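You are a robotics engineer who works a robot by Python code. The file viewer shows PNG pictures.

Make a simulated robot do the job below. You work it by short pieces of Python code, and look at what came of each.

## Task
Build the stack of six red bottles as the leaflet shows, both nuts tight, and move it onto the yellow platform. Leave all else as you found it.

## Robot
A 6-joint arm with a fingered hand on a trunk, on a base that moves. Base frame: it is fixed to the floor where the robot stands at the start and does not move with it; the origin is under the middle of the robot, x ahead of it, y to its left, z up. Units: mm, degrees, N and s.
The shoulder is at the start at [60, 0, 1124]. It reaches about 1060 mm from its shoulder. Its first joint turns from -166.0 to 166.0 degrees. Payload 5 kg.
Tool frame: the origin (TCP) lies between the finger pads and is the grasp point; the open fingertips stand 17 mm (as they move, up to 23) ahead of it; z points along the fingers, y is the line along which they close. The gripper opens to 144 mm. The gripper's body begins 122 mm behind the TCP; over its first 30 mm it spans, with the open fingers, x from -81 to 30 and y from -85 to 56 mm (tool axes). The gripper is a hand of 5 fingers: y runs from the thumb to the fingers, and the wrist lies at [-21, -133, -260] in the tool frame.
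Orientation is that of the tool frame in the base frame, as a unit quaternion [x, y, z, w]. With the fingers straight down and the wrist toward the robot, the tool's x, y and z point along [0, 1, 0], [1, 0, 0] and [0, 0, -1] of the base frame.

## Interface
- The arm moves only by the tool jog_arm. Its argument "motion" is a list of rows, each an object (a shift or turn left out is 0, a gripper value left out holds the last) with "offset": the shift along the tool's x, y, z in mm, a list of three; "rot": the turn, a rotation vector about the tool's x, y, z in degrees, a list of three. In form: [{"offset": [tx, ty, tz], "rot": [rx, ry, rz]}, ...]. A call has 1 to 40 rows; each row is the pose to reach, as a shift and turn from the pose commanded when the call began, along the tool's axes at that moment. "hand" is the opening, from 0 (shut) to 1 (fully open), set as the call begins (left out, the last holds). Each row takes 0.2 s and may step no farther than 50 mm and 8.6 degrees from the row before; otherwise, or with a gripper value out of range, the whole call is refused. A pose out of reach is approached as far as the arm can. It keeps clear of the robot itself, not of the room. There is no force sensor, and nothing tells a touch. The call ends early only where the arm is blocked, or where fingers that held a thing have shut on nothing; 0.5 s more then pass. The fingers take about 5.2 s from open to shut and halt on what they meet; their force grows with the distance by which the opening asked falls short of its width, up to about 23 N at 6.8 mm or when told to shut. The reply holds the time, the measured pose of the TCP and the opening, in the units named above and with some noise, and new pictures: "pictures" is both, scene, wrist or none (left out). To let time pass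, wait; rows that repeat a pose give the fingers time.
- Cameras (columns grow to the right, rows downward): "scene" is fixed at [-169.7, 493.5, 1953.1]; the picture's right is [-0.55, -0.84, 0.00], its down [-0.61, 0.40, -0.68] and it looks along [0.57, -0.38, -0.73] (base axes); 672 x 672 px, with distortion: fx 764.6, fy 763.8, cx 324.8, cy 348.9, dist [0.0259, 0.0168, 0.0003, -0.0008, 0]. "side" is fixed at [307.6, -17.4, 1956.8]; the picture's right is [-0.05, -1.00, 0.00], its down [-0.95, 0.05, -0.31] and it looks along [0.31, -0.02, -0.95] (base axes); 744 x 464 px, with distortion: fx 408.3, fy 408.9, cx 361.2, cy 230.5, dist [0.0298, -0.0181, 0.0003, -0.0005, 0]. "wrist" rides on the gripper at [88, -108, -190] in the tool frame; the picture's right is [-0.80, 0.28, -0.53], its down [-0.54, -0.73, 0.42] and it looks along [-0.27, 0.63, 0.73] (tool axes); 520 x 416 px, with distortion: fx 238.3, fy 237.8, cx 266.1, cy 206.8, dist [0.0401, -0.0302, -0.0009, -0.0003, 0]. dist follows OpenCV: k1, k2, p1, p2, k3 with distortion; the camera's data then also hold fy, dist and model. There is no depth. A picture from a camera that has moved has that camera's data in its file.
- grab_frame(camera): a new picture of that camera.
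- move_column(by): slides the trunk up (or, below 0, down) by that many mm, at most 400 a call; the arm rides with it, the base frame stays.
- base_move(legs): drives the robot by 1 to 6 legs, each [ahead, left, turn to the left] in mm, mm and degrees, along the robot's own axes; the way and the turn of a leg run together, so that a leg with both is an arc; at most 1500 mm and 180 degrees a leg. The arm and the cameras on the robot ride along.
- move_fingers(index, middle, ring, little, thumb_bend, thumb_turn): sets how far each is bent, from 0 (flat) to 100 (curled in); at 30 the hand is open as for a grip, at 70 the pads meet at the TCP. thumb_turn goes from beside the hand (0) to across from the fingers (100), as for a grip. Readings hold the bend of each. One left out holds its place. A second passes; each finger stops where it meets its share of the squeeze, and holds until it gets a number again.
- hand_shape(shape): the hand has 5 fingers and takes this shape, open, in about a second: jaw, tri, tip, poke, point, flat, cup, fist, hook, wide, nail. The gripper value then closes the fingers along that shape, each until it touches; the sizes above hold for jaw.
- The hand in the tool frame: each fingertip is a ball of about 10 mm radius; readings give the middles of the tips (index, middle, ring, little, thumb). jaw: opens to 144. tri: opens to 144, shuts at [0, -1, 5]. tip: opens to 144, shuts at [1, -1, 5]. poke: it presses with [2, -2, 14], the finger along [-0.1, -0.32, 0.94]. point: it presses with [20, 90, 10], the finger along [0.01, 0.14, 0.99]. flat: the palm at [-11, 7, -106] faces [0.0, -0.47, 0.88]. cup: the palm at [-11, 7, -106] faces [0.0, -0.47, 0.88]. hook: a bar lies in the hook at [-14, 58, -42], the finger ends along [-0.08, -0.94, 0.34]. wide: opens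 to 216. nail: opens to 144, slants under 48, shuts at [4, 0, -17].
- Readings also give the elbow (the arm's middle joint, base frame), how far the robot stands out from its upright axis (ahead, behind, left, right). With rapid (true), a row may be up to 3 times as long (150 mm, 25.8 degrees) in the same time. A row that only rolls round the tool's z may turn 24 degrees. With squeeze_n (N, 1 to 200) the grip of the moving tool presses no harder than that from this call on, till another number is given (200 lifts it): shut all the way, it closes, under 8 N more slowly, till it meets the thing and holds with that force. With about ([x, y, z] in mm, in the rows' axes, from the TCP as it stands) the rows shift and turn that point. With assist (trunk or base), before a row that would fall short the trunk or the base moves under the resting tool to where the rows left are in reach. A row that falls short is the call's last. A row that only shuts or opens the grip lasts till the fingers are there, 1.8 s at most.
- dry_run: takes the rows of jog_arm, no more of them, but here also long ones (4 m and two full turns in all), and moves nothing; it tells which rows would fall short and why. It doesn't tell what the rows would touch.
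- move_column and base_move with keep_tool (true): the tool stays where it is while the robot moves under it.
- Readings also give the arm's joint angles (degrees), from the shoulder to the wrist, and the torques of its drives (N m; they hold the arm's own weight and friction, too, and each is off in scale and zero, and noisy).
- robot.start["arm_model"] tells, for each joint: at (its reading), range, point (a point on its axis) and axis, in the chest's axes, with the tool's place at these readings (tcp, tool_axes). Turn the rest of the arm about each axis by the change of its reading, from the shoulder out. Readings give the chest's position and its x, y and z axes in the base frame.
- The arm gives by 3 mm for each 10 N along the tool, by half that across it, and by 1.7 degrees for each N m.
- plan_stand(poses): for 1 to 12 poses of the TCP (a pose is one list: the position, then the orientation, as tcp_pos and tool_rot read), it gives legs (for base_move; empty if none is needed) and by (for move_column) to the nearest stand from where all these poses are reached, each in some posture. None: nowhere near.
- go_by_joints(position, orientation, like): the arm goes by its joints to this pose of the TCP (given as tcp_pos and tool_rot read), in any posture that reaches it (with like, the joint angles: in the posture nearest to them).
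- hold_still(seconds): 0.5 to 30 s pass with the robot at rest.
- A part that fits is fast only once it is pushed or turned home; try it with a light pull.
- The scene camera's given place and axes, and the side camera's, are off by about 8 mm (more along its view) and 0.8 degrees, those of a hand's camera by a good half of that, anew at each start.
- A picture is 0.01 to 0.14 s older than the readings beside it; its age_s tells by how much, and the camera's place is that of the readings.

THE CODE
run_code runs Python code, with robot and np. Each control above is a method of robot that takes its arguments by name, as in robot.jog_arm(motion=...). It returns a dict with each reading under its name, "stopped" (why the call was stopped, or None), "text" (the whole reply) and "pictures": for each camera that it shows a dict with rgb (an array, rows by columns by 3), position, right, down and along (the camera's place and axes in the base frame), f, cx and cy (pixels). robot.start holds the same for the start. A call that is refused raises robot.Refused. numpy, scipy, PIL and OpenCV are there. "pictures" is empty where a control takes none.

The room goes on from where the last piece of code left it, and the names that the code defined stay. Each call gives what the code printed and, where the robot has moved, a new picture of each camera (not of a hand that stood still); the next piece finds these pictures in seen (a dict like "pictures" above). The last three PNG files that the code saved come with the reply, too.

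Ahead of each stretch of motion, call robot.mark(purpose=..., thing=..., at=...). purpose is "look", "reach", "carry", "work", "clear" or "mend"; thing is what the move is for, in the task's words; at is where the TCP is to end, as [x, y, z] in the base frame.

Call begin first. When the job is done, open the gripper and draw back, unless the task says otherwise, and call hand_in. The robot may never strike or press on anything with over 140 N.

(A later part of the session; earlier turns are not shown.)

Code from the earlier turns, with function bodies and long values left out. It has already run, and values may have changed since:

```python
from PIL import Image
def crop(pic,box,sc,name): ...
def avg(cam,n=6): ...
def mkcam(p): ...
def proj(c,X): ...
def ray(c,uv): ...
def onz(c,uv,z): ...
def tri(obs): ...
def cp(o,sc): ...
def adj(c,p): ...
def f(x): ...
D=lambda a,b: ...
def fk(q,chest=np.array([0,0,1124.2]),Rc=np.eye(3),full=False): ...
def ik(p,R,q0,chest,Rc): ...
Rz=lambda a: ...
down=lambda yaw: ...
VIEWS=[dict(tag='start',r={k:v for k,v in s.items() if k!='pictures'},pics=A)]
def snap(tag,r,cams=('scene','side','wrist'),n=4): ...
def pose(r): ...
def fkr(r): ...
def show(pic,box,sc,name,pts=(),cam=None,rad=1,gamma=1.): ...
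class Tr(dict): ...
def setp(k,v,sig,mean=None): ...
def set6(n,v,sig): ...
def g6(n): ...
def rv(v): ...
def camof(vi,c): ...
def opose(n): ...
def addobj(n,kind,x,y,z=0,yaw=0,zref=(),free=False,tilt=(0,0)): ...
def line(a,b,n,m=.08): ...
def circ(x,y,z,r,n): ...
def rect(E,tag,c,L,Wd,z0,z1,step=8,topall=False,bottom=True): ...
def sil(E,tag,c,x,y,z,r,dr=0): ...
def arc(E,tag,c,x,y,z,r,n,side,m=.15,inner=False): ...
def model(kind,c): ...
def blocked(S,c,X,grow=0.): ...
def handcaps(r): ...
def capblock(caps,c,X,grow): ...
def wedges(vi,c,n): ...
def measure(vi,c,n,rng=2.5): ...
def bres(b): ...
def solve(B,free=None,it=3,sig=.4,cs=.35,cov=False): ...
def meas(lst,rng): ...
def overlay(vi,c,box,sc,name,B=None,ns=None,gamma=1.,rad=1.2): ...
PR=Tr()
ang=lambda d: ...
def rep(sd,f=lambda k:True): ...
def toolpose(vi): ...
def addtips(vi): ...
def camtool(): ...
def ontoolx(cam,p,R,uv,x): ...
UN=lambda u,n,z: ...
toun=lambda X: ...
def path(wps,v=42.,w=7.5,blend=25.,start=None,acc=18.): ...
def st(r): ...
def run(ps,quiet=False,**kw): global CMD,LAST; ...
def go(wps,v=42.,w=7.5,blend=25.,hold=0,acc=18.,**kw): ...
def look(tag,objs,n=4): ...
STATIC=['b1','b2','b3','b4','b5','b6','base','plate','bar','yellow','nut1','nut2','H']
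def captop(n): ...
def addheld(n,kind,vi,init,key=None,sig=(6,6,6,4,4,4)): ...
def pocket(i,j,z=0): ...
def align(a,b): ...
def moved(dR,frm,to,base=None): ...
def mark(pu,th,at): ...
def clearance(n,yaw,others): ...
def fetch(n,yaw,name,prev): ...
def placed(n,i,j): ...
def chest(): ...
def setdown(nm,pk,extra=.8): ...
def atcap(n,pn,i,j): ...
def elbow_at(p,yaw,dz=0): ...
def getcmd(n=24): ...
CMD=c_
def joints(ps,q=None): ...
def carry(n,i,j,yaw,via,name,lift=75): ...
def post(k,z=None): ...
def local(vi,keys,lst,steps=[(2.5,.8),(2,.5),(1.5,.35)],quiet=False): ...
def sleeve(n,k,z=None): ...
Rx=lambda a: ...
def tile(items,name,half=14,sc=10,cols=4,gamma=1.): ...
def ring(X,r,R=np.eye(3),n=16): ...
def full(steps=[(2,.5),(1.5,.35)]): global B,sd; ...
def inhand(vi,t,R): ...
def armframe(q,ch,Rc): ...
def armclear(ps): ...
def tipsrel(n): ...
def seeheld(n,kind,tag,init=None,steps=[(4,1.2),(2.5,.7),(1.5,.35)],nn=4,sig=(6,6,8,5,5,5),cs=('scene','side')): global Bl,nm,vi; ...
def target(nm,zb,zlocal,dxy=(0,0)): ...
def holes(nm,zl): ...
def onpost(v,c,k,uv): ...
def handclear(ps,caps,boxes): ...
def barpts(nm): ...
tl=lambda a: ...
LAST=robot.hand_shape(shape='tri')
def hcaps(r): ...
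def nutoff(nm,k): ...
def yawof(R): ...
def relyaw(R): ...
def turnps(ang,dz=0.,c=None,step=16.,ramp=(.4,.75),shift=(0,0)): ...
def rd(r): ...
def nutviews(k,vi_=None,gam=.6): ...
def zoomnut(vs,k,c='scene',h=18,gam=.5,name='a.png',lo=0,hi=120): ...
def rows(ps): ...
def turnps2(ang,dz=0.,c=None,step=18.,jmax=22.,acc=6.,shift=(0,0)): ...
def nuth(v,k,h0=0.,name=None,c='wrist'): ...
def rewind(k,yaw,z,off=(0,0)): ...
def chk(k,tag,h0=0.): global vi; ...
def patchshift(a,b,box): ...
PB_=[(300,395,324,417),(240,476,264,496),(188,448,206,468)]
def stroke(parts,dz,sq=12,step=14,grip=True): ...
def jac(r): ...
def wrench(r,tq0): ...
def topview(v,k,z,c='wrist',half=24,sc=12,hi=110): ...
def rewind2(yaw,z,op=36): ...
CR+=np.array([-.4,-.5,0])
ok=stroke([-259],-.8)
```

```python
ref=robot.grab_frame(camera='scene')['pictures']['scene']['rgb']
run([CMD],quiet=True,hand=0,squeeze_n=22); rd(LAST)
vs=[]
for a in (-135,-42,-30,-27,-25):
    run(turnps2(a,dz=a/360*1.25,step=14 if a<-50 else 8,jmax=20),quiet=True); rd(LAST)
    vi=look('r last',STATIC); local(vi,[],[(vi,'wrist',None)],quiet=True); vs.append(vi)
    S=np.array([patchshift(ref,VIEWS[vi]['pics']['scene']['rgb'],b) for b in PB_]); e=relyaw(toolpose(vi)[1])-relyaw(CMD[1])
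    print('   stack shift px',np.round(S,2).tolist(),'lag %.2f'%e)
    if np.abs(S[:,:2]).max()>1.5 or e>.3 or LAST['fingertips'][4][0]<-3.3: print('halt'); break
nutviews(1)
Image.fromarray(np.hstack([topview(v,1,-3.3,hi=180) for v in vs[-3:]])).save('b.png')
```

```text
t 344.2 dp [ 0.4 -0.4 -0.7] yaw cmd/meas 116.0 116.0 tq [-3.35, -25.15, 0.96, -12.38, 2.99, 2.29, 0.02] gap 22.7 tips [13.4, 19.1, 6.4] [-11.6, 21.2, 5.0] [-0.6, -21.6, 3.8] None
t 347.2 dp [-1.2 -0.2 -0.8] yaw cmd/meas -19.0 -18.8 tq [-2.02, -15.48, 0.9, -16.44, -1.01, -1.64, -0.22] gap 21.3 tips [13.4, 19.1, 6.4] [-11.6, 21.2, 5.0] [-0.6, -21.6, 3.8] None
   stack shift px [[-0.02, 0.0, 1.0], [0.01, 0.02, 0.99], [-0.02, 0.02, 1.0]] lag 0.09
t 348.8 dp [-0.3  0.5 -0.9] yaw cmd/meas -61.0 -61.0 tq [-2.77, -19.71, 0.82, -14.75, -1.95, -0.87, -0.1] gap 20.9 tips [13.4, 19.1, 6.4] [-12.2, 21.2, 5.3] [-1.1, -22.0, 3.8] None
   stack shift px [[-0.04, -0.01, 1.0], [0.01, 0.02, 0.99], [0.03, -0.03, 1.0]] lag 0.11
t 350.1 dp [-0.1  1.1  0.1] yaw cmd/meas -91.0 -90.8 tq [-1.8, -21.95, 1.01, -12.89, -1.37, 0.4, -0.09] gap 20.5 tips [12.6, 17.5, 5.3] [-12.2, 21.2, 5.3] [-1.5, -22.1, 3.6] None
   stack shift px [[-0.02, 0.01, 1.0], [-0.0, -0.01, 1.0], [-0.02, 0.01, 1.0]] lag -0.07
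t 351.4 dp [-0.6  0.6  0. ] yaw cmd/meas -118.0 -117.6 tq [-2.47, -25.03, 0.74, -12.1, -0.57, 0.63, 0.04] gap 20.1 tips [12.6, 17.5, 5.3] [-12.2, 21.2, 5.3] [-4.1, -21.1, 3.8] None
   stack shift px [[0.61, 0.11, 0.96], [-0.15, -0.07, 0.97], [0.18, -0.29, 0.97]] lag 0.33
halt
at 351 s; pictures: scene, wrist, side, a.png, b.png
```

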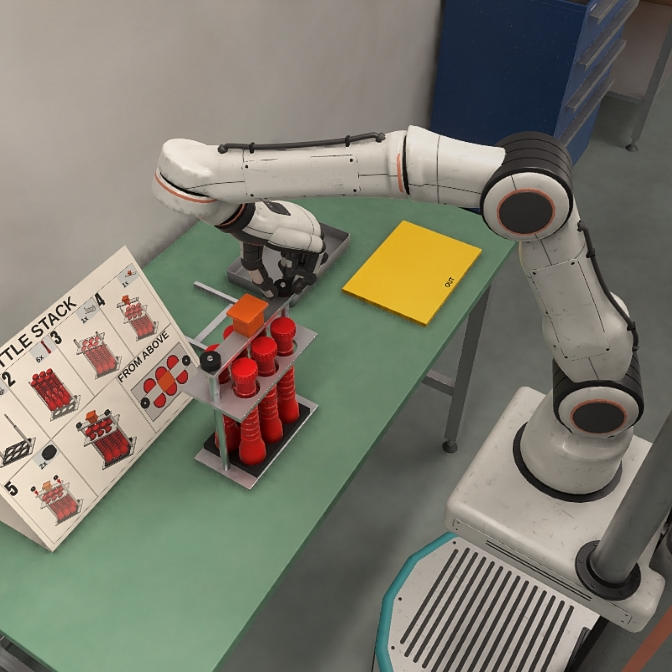

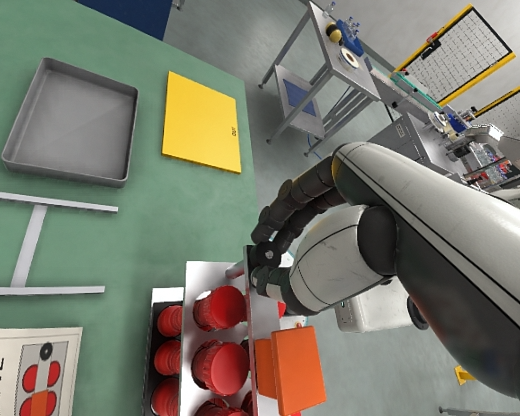

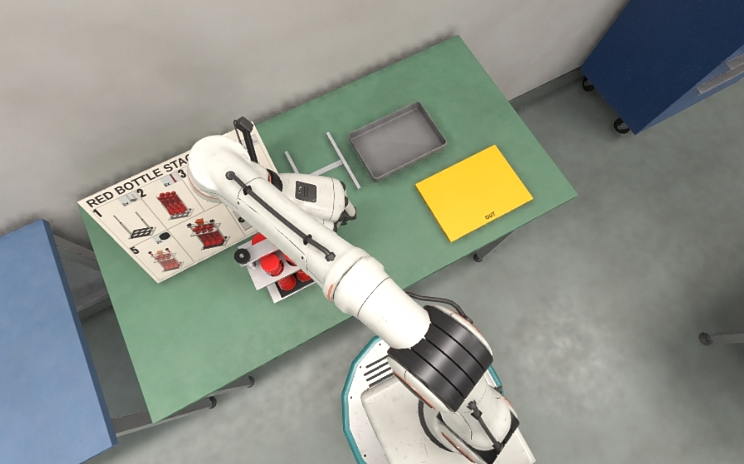

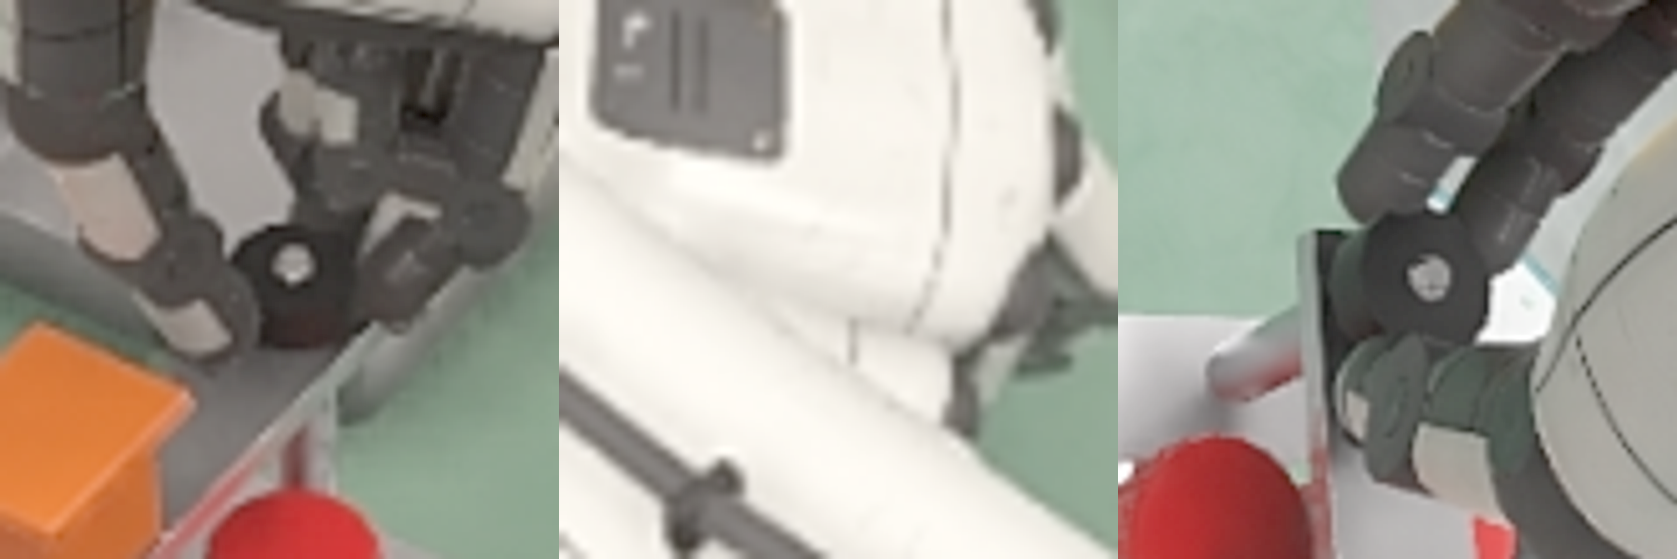

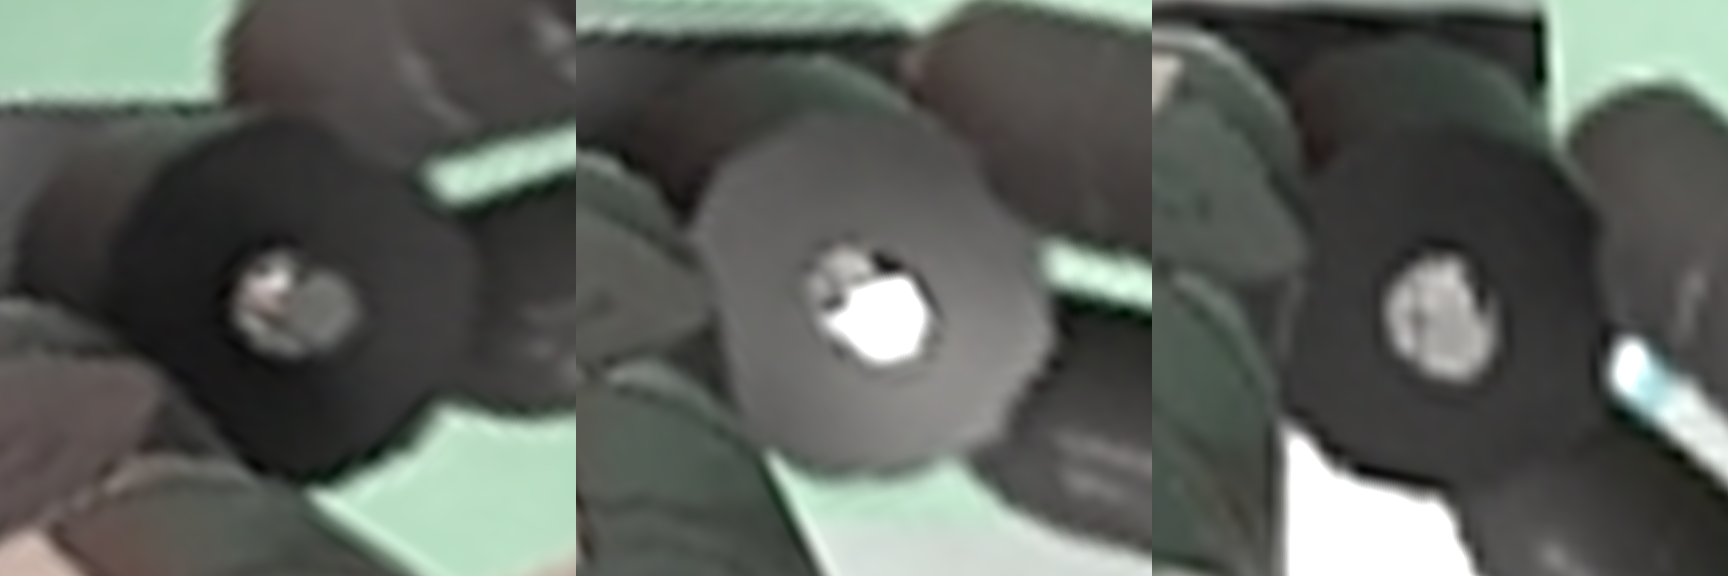

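```python
run(turnps2(-14,step=5,jmax=20),quiet=True); rd(LAST)
vi=look('r tight',STATIC); local(vi,[],[(vi,'wrist',['yellow','H'])],quiet=True); vs.append(vi)
S=np.array([patchshift(ref,VIEWS[vi]['pics']['scene']['rgb'],b) for b in PB_]); e=relyaw(toolpose(vi)[1])-relyaw(CMD[1])
print('   stack shift px',np.round(S,2).tolist(),'lag %.2f'%e)
nutviews(1)
Image.fromarray(np.hstack([topview(v,1,-3.3,hi=180) for v in vs[-3:]])).save('b.png')
```

```text
t 352.8 dp [-1.   0.8 -0.2] yaw cmd/meas -132.0 -131.6 tq [-1.74, -26.45, 0.82, -13.12, -1.08, -0.52, 0.19] gap 19.9 tips [12.7, 19.2, 6.2] [-12.7, 21.0, 4.7] [-0.8, -20.7, 4.1] None
   stack shift px [[0.64, 0.13, 0.96], [-0.17, -0.1, 0.97], [0.25, -0.35, 0.96]] lag 0.31
at 353 s; pictures: scene, wrist, side, a.png, b.png
```

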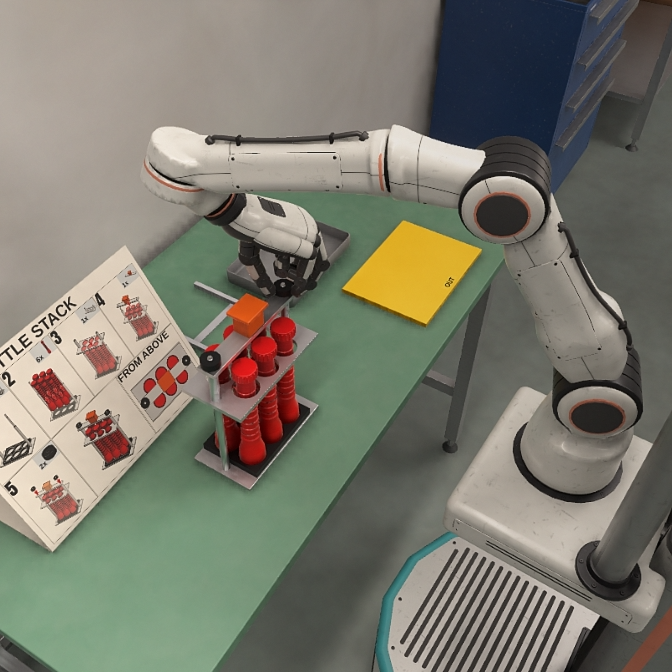

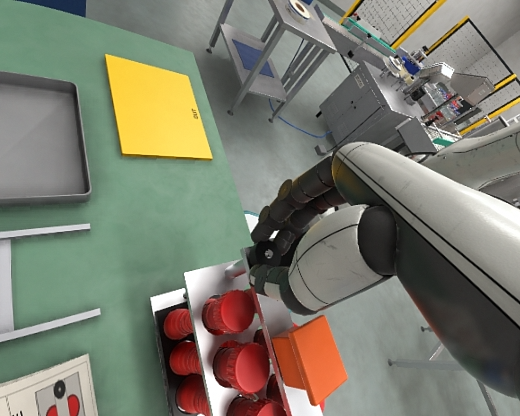

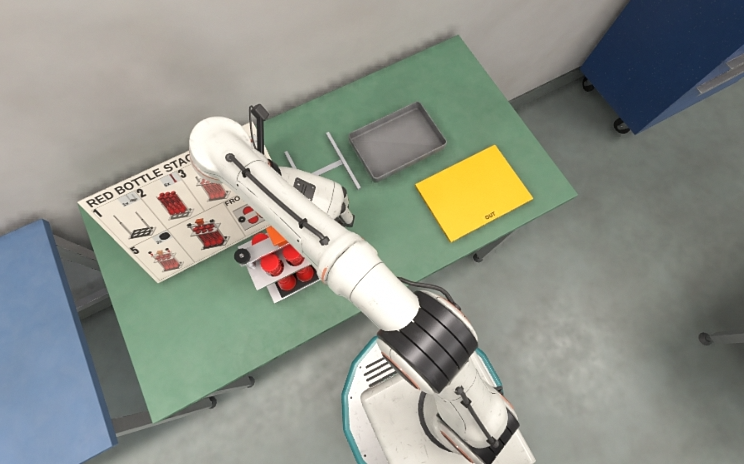

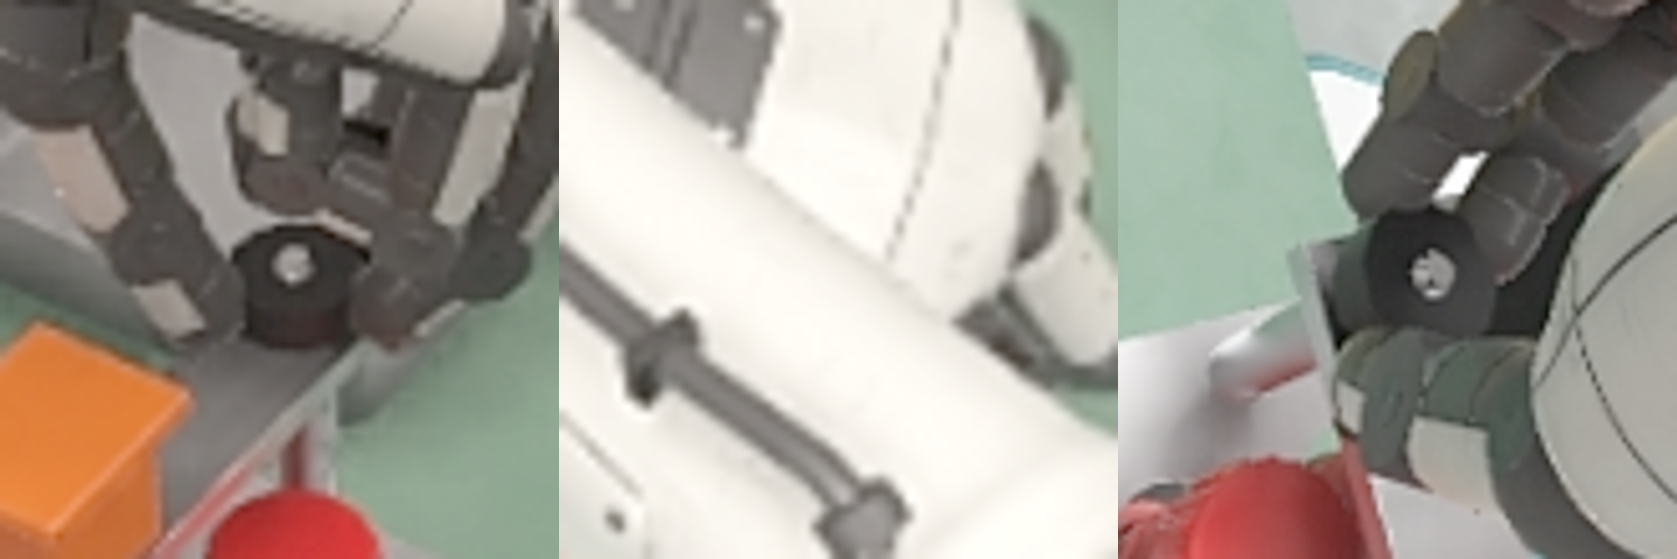

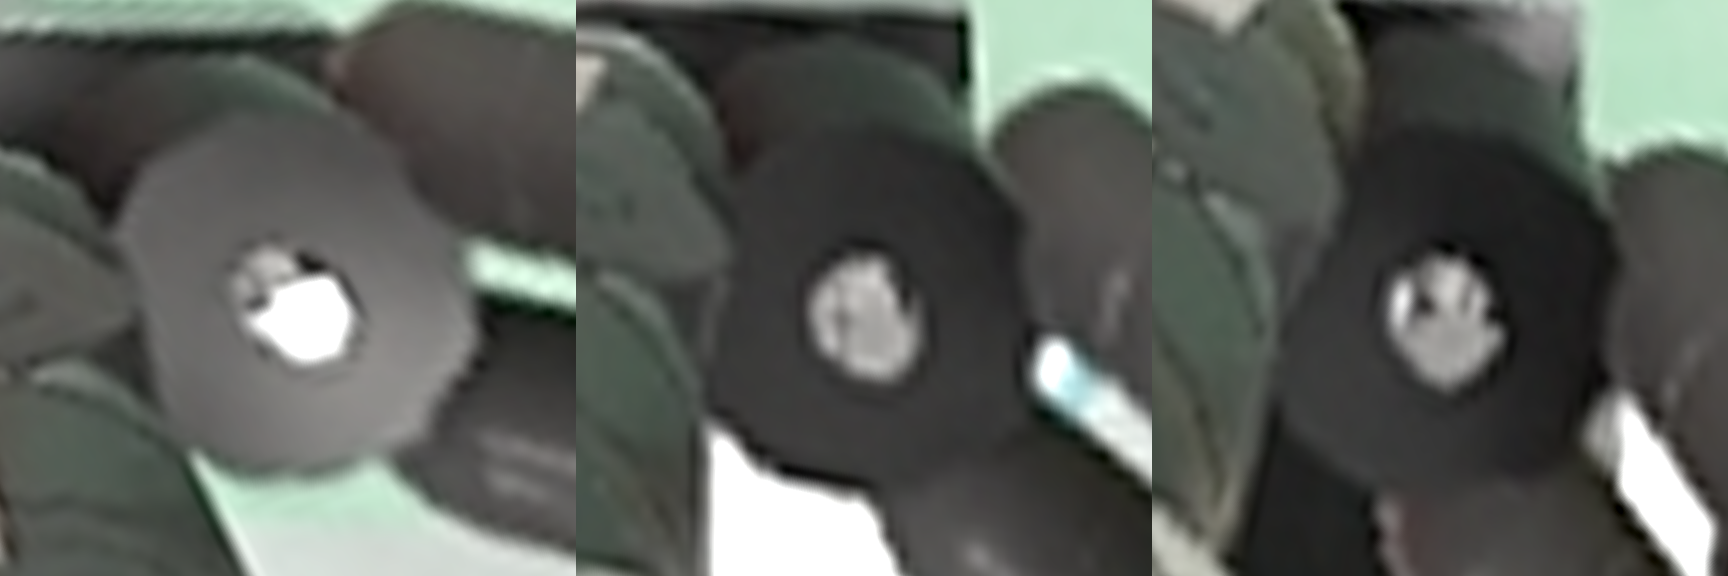

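```python
CR+=np.array([-.5,-.4,0])
rewind2(28,1137.4)
vi=look('r rew6',STATIC)
old=g6('base').copy()
Bl=local(vi,['base','plateS','barS'],[(vi,c,['base','plateS','barS']) for c in ('scene','side')]+[(vi,'wrist',['base','plateS','barS','yellow','H'])]); print(g6('base')-old,post(1),CR)
x,_=nuth(vi,1,-3.4,name='b.png'); p,R=toolpose(vi); print(p,'nut axis in tool',R.T@(post(1)+[x[0],x[1],x[2]]-p))
v_b=vi; nutviews(1)
Image.fromarray(np.hstack([topview(73,-1,-3.3,hi=180),topview(vi,1,-3.3,hi=180)])).save('c.png')
```

```text
t 356.9 dp [-0.7 -1.4 -0.2] yaw cmd/meas 28.0 28.0 tq [-2.41, -15.0, 0.72, -15.37, 2.24, -0.95, -0.04] gap 33.8 tips [11.2, 28.7, 6.3] [-12.4, 27.7, 6.4] [0.8, -29.1, 6.1] None
sc:base:96/0.20 sc:plateS:66/0.07 sc:barS:59/0.10 si:base:69/0.23 si:plateS:56/0.07 si:barS:63/0.19 wr:base:77/0.11 wr:plateS:77/0.10 wr:barS:55/0.23
barS.0 576.98±0.19; barS.1 132.89±0.18; barS.2 1116.86±0.24; barS.3 -0.15±0.21; barS.4 -0.51±0.16; barS.5 -65.78±0.20; base.0 576.61±0.12; base.1 133.47±0.13; base.5 -65.49±0.10; plateS.0 576.42±0.15; plateS.1 133.09±0.13; plateS.2 1042.59±0.27; plateS.3 0.05±0.18; plateS.4 -0.02±0.32; plateS.5 -65.68±0.12; v93.0 -1.09±0.24; v93.1 -0.19±0.29; v93.2 0.83±0.32; v93.3 0.03±0.05; v93.4 0.03±0.04; v93.5 -0.01±0.05
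[-0.95 -1.04  0.    0.    0.   -0.86] [ 615.61   47.93 1139.67] [616.85  48.7    0.  ]
view 93 nut top - post tip -2.98 axis [-0.31  0.2 ] r [15.56  3.22] [22, 19, 11] res 0.13
[ 615.08   47.86 1137.31] nut axis in tool [-0.03  0.34  0.61]
at 357 s; pictures: scene, wrist, side, b.png, a.png, c.png
```

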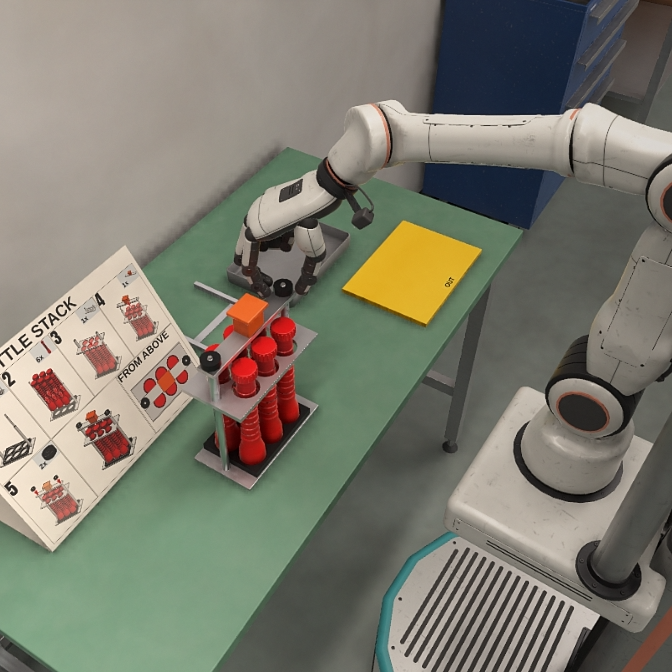

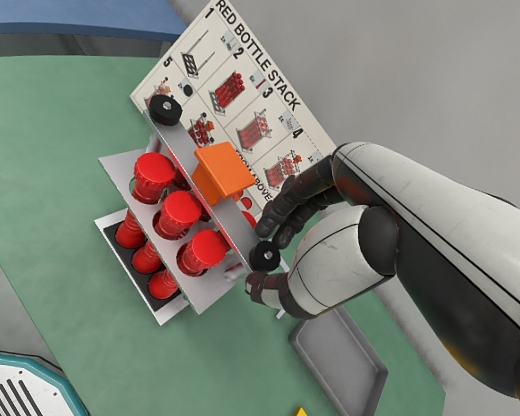

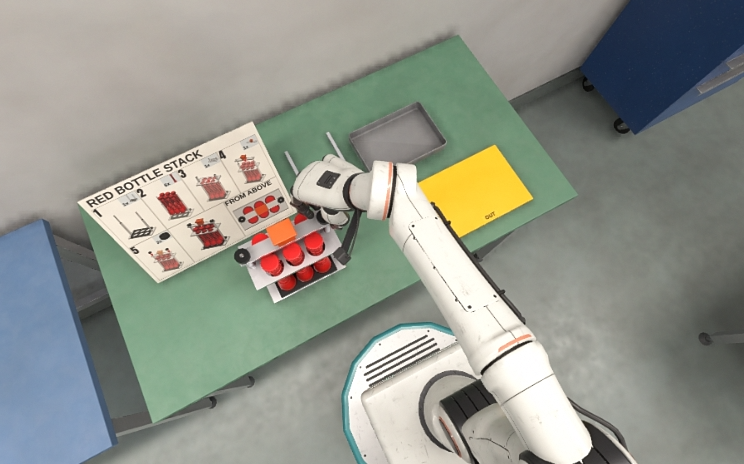

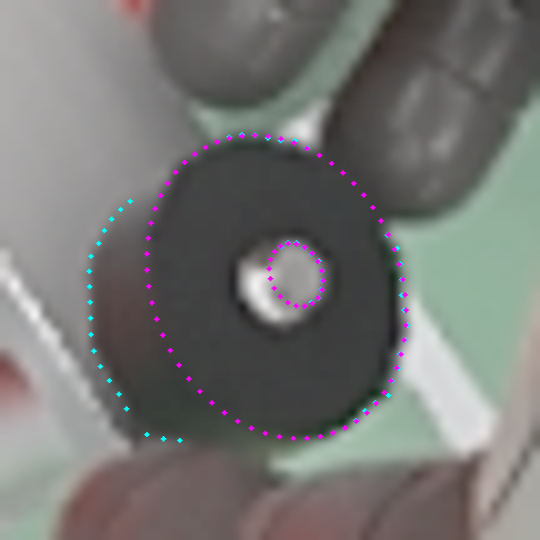

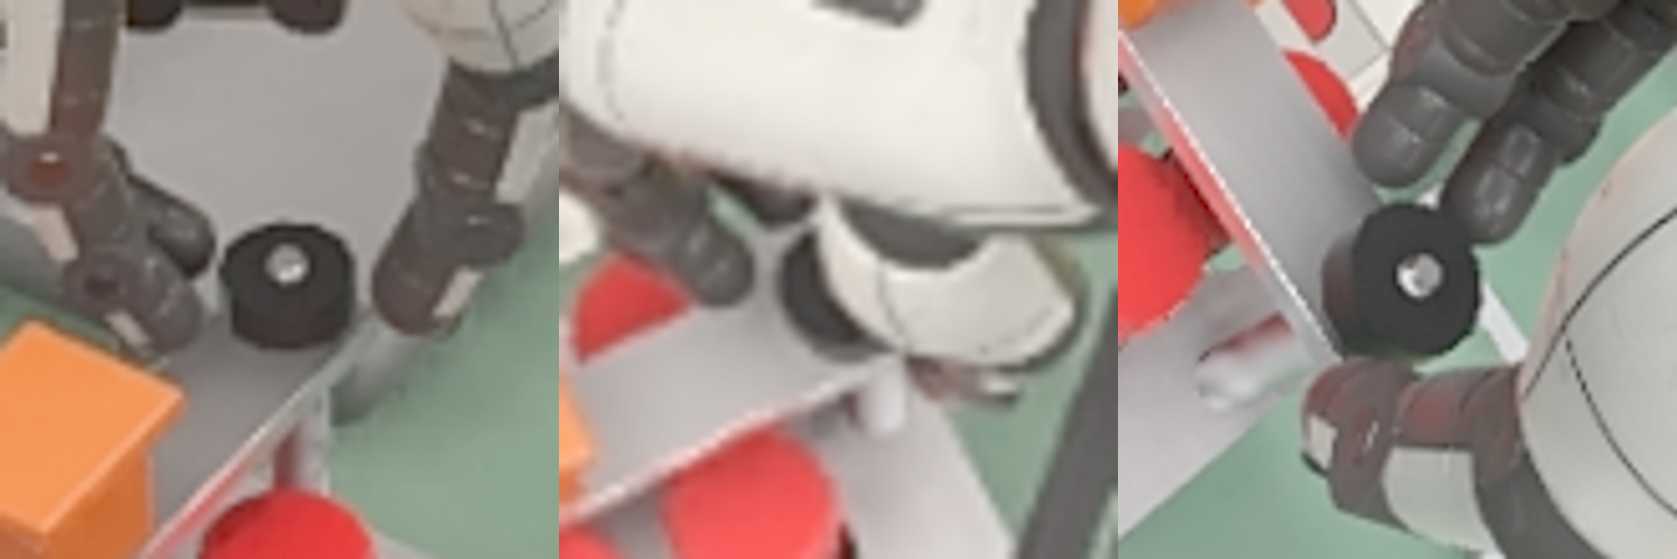

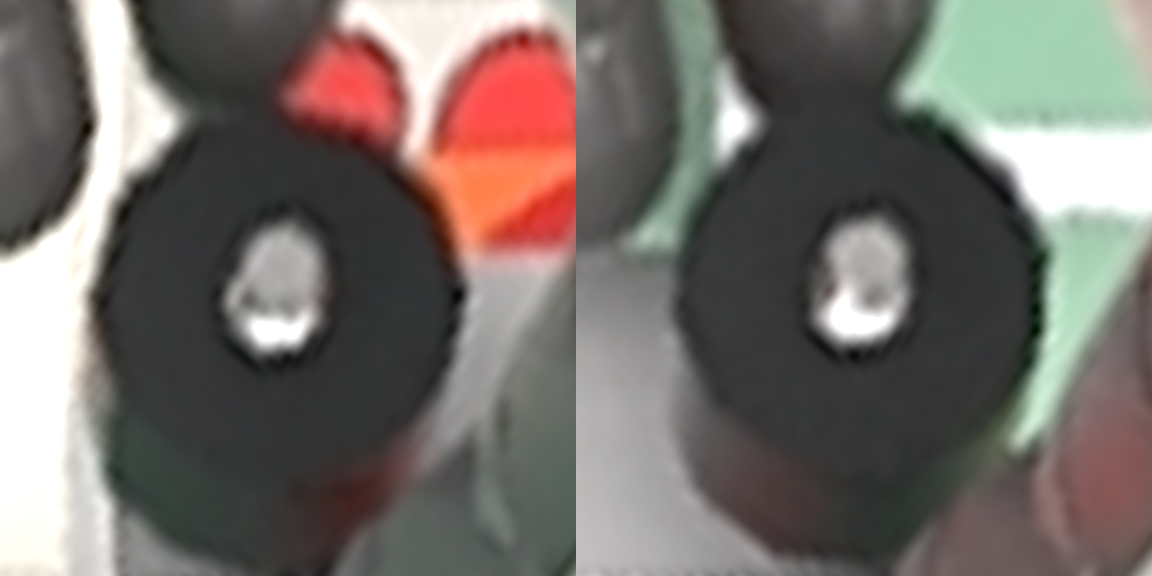

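```python
ok=stroke([-26],-.3,sq=25,step=6)
vi=look('r tight2',STATIC); local(vi,[],[(vi,'wrist',None)],quiet=True); print('lag',relyaw(toolpose(vi)[1])-relyaw(CMD[1]))
nutviews(1)
Image.fromarray(np.hstack([topview(v_b,1,-3.3,hi=180),topview(vi,1,-3.3,hi=180)])).save('c.png')
```

```text
t 358.2 dp [-0.4 -2.2  0.3] yaw cmd/meas 28.0 28.1 tq [-2.02, -15.4, 0.86, -16.84, 2.33, -1.58, -0.17] gap 19.9 tips [13.2, 19.6, 6.0] [-13.5, 20.0, 4.9] [-0.7, -22.3, 3.3] None
t 359.6 dp [-1.7  0.  -0.2] yaw cmd/meas 2.0 2.3 tq [-0.01, -14.93, 0.78, -17.23, -0.5, -2.59, -0.1] gap 19.6 tips [12.8, 18.0, 4.8] [-12.9, 22.3, 6.2] [-3.8, -22.2, 4.3] None
   stack shift px [[-0.02, -0.01, 1.0], [0.01, 0.0, 0.99], [-0.0, -0.02, 1.0]] lag 0.28
lag 0.3508226847962419
at 360 s; pictures: scene, wrist, side, a.png, c.png
```

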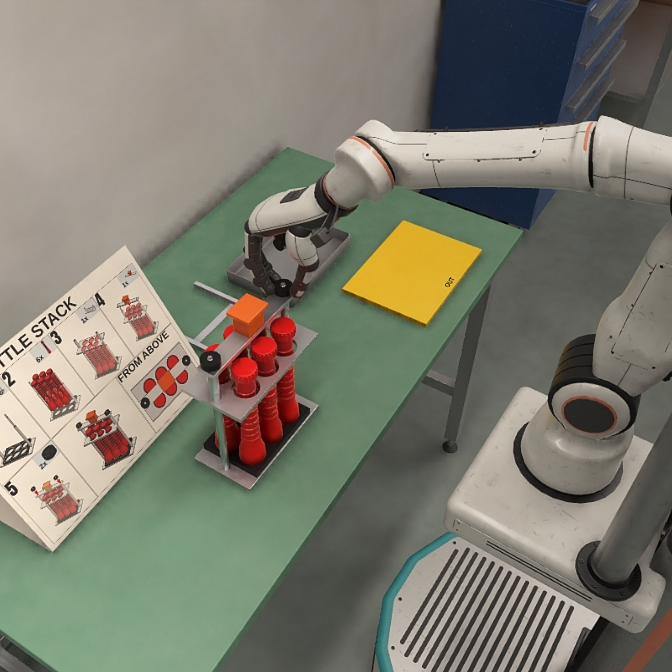

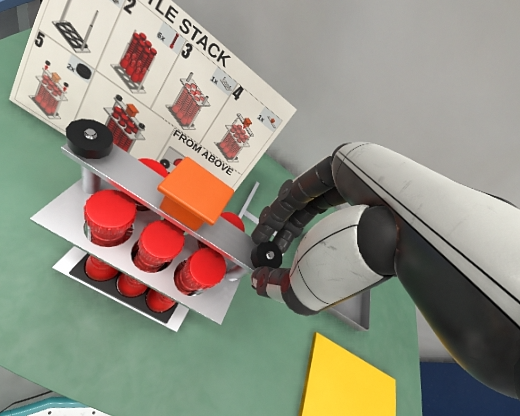

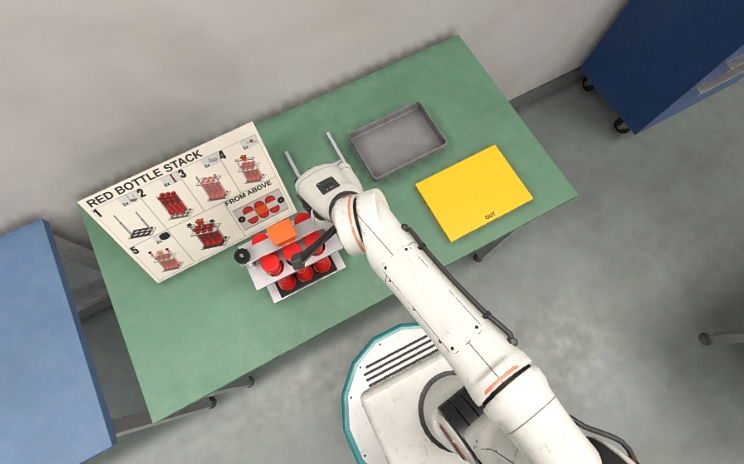

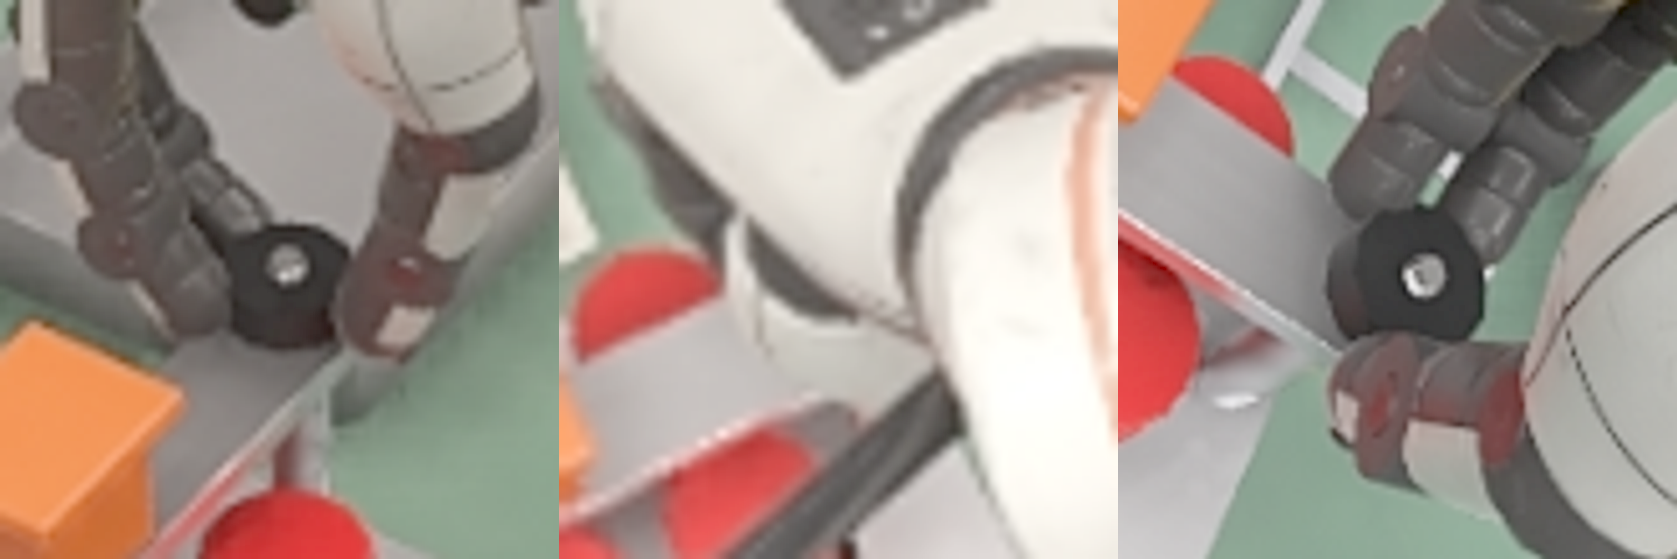

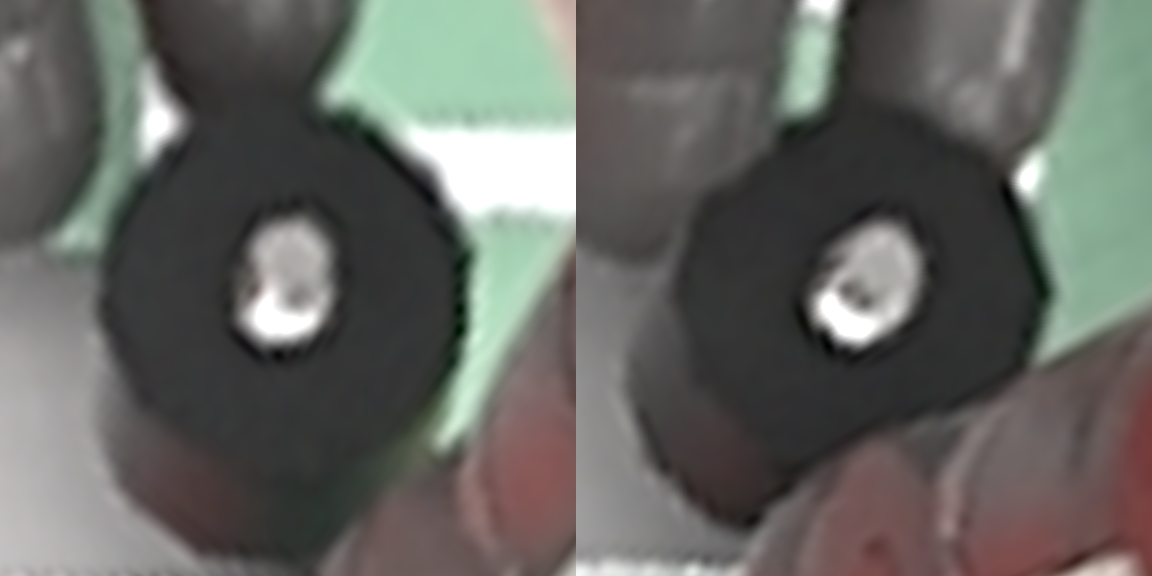

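```python
v_c=vi
ok=stroke([-16],0,sq=25,step=5,grip=False)
vi=look('r tight3',STATIC); local(vi,[],[(vi,'wrist',None)],quiet=True); print('lag',relyaw(toolpose(vi)[1])-relyaw(CMD[1]))
nutviews(1)
Image.fromarray(np.hstack([topview(v_c,1,-3.3,hi=180),topview(vi,1,-3.3,hi=180),topview(vi,-1,-3.3,hi=180)])).save('c.png')
```

```text
t 360.8 dp [-0.7  0.9 -0.1] yaw cmd/meas -14.0 -13.4 tq [0.49, -14.41, 0.83, -15.61, -1.18, -1.36, -0.03] gap 19.4 tips [13.4, 15.8, 4.8] [-11.7, 23.2, 6.1] [-2.0, -22.0, 2.9] None
   stack shift px [[-0.08, 0.06, 0.99], [-1.84, -0.85, 0.94], [-1.03, -1.79, 0.96]] lag 0.56
halt
lag 0.7327123524239028
at 361 s; pictures: scene, wrist, side, a.png, c.png
```

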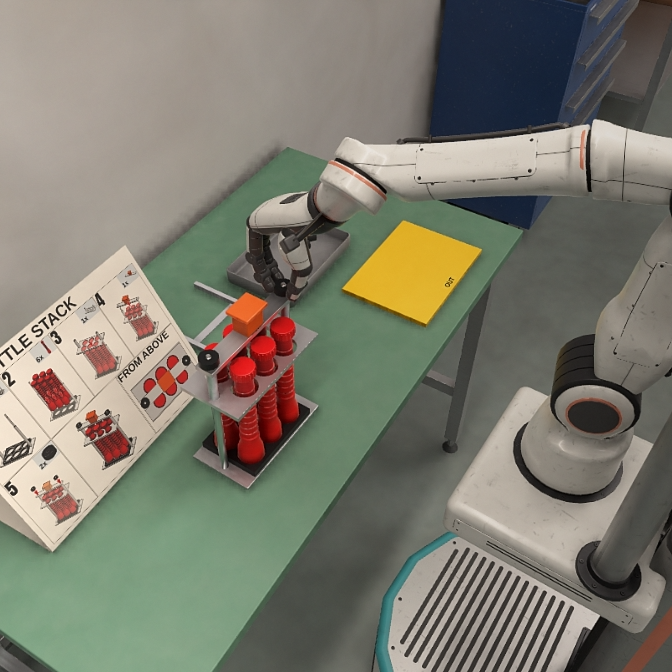

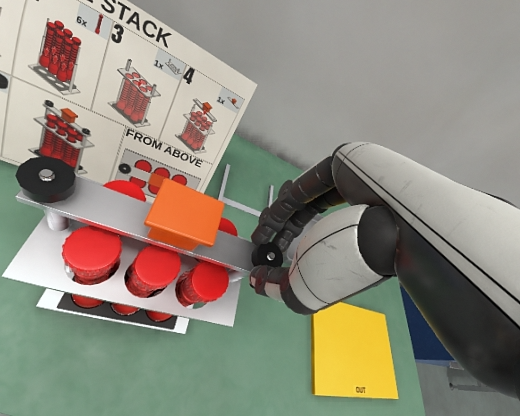

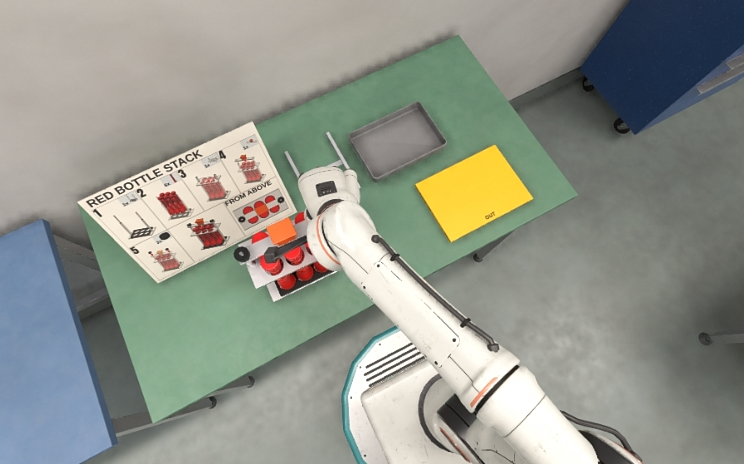

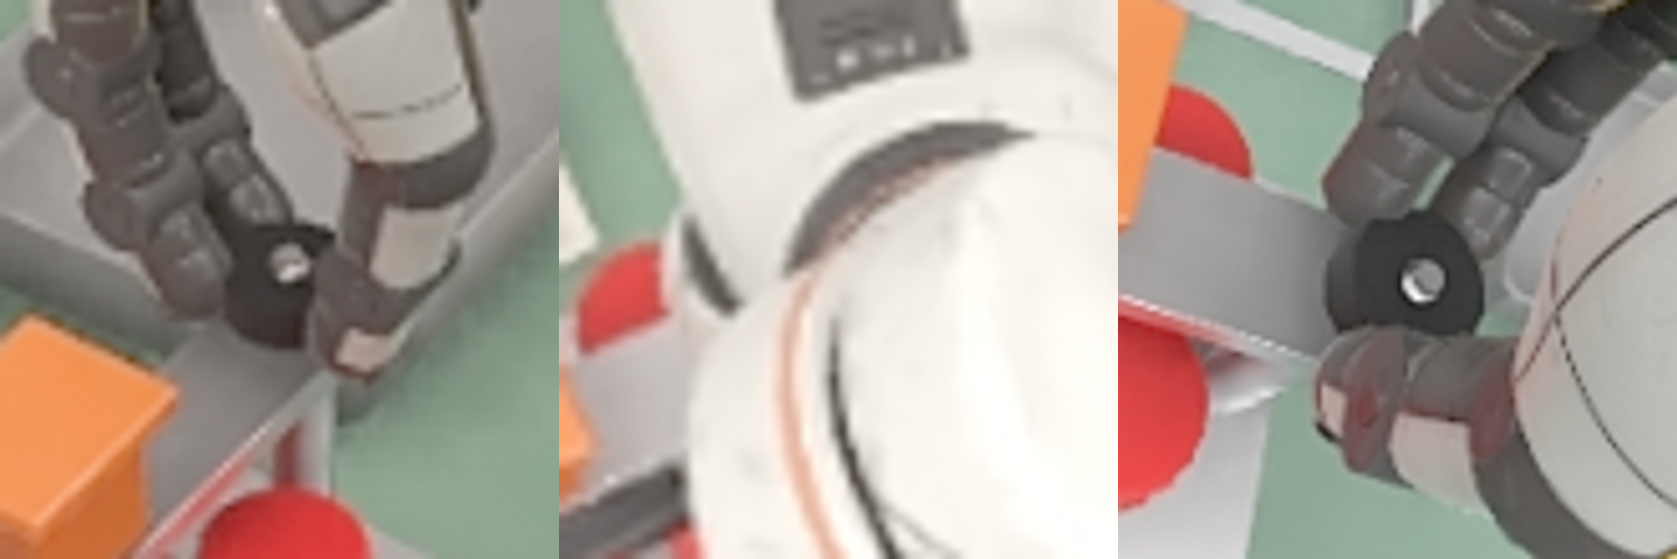

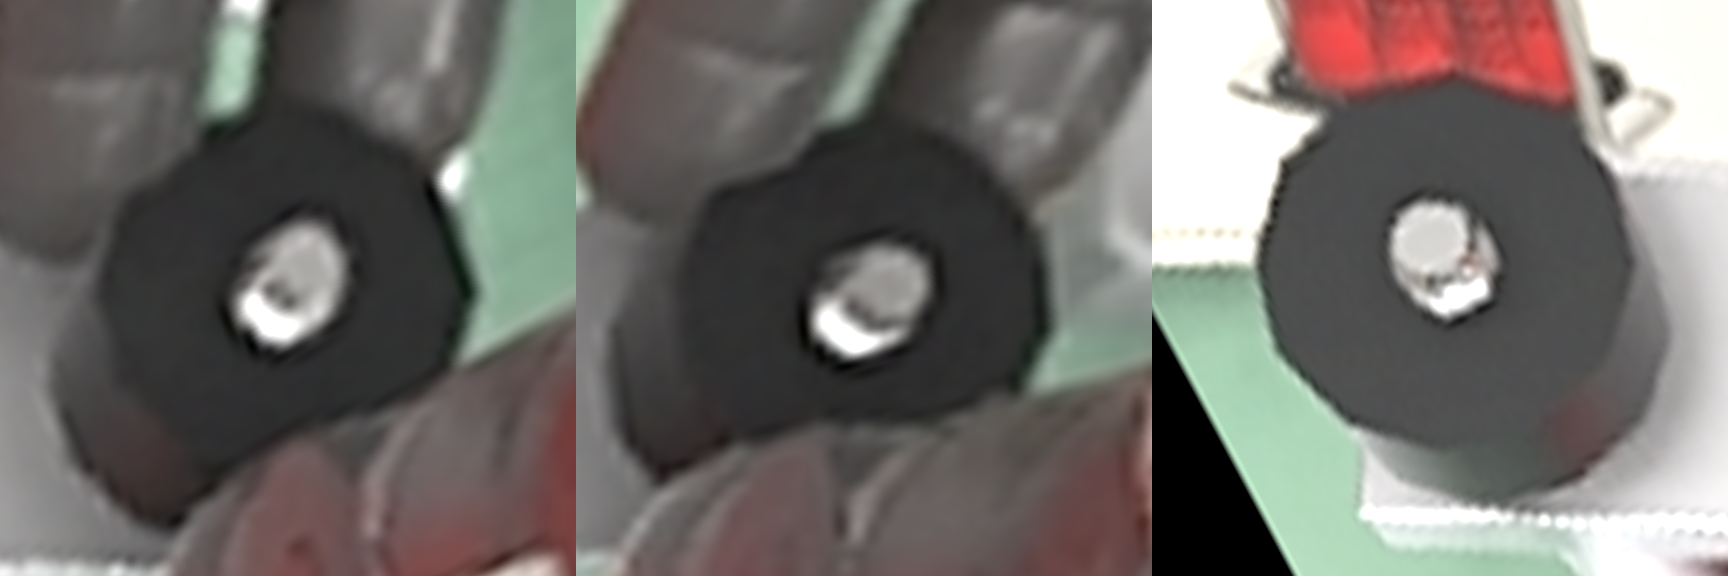

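```python
mark('clear','right nut',CMD[0])
run([CMD],quiet=True,hand=58/144); rd(LAST)
vi=look('released r',STATIC)
old=g6('base').copy()
# start from the seen turn about the right post
c=post(1).copy()
for k in ('base','plateS','barS','p1','p2','p3','p4','p5','p6'):
    a=-1.1 if not k[1].isdigit() else -2.0; cc=c if not k[1].isdigit() else (post(1)+post(-1))/2
    q=cc+Rz(a)@(np.array([PR[k+'.0'],PR[k+'.1'],cc[2]])-cc); PR[k+'.0'],PR[k+'.1']=q[:2]
    if not k[1].isdigit(): PR[k+'.5']+=a
Bl=local(vi,['base','plateS','barS'],[(vi,c,['base','plateS','barS']) for c in ('scene','side')]+[(vi,'wrist',['base','plateS','barS','yellow','H'])],steps=[(3,1),(2.5,.8),(2,.5),(1.5,.35)]); print(g6('base')-old)
overlay(vi,'scene',(180,270,330,500),4.5,'b.png',Bl,gamma=.8)
Image.fromarray(np.hstack([topview(vi,1,-3.3,hi=180),topview(vi,-1,-3.3,hi=180)])).save('c.png')
print([(i,VIEWS[i]['tag']) for i in range(40,53)])
show(VIEWS[vi]['pics']['wrist'],(0,140,330,340),5,'a.png',gamma=.7);
```

```text
t 363.5 dp [ 0.6 -0.8 -0.5] yaw cmd/meas -14.0 -14.0 tq [-3.37, -15.45, 0.75, -15.72, -0.29, -1.98, -0.12] gap 58.5 tips [12.3, 39.0, 5.5] [-11.5, 39.3, 4.9] [-0.7, -41.0, 5.4] None
sc:base:97/0.17 sc:plateS:71/0.12 sc:barS:58/0.12 si:base:51/0.17 si:plateS:40/0.10 si:barS:21/0.42 wr:base:53/0.21 wr:plateS:63/0.15 wr:barS:59/0.25 wr:yellow:44/0.09 wr:H:22/0.08
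barS.0 578.62±0.23; barS.1 133.07±0.18; barS.2 1117.19±0.29; barS.3 -0.09±0.24; barS.4 -0.34±0.15; barS.5 -67.00±0.16; base.0 578.68±0.11; base.1 133.49±0.13; base.5 -66.86±0.10; plateS.0 578.42±0.16; plateS.1 133.00±0.13; plateS.2 1042.48±0.27; plateS.3 -0.00±0.17; plateS.4 0.02±0.31; plateS.5 -66.93±0.10; v96.0 0.22±0.21; v96.1 0.13±0.19; v96.2 -0.57±0.26; v96.3 -0.03±0.03; v96.4 0.03±0.02; v96.5 -0.00±0.03
[ 2.07  0.02  0.    0.    0.   -1.37]
[(40, 'starting'), (41, 'at caps'), (42, 'near seat'), (43, 'seated'), (44, 'over bar'), (45, 'at bar'), (46, 'grip bar'), (47, 'bar over posts'), (48, 'bar just over'), (49, 'bar starting'), (50, 'bar seated'), (51, 'bar eased'), (52, 'bar levelled')]
at 364 s; pictures: scene, wrist, side, b.png, c.png, a.png
```

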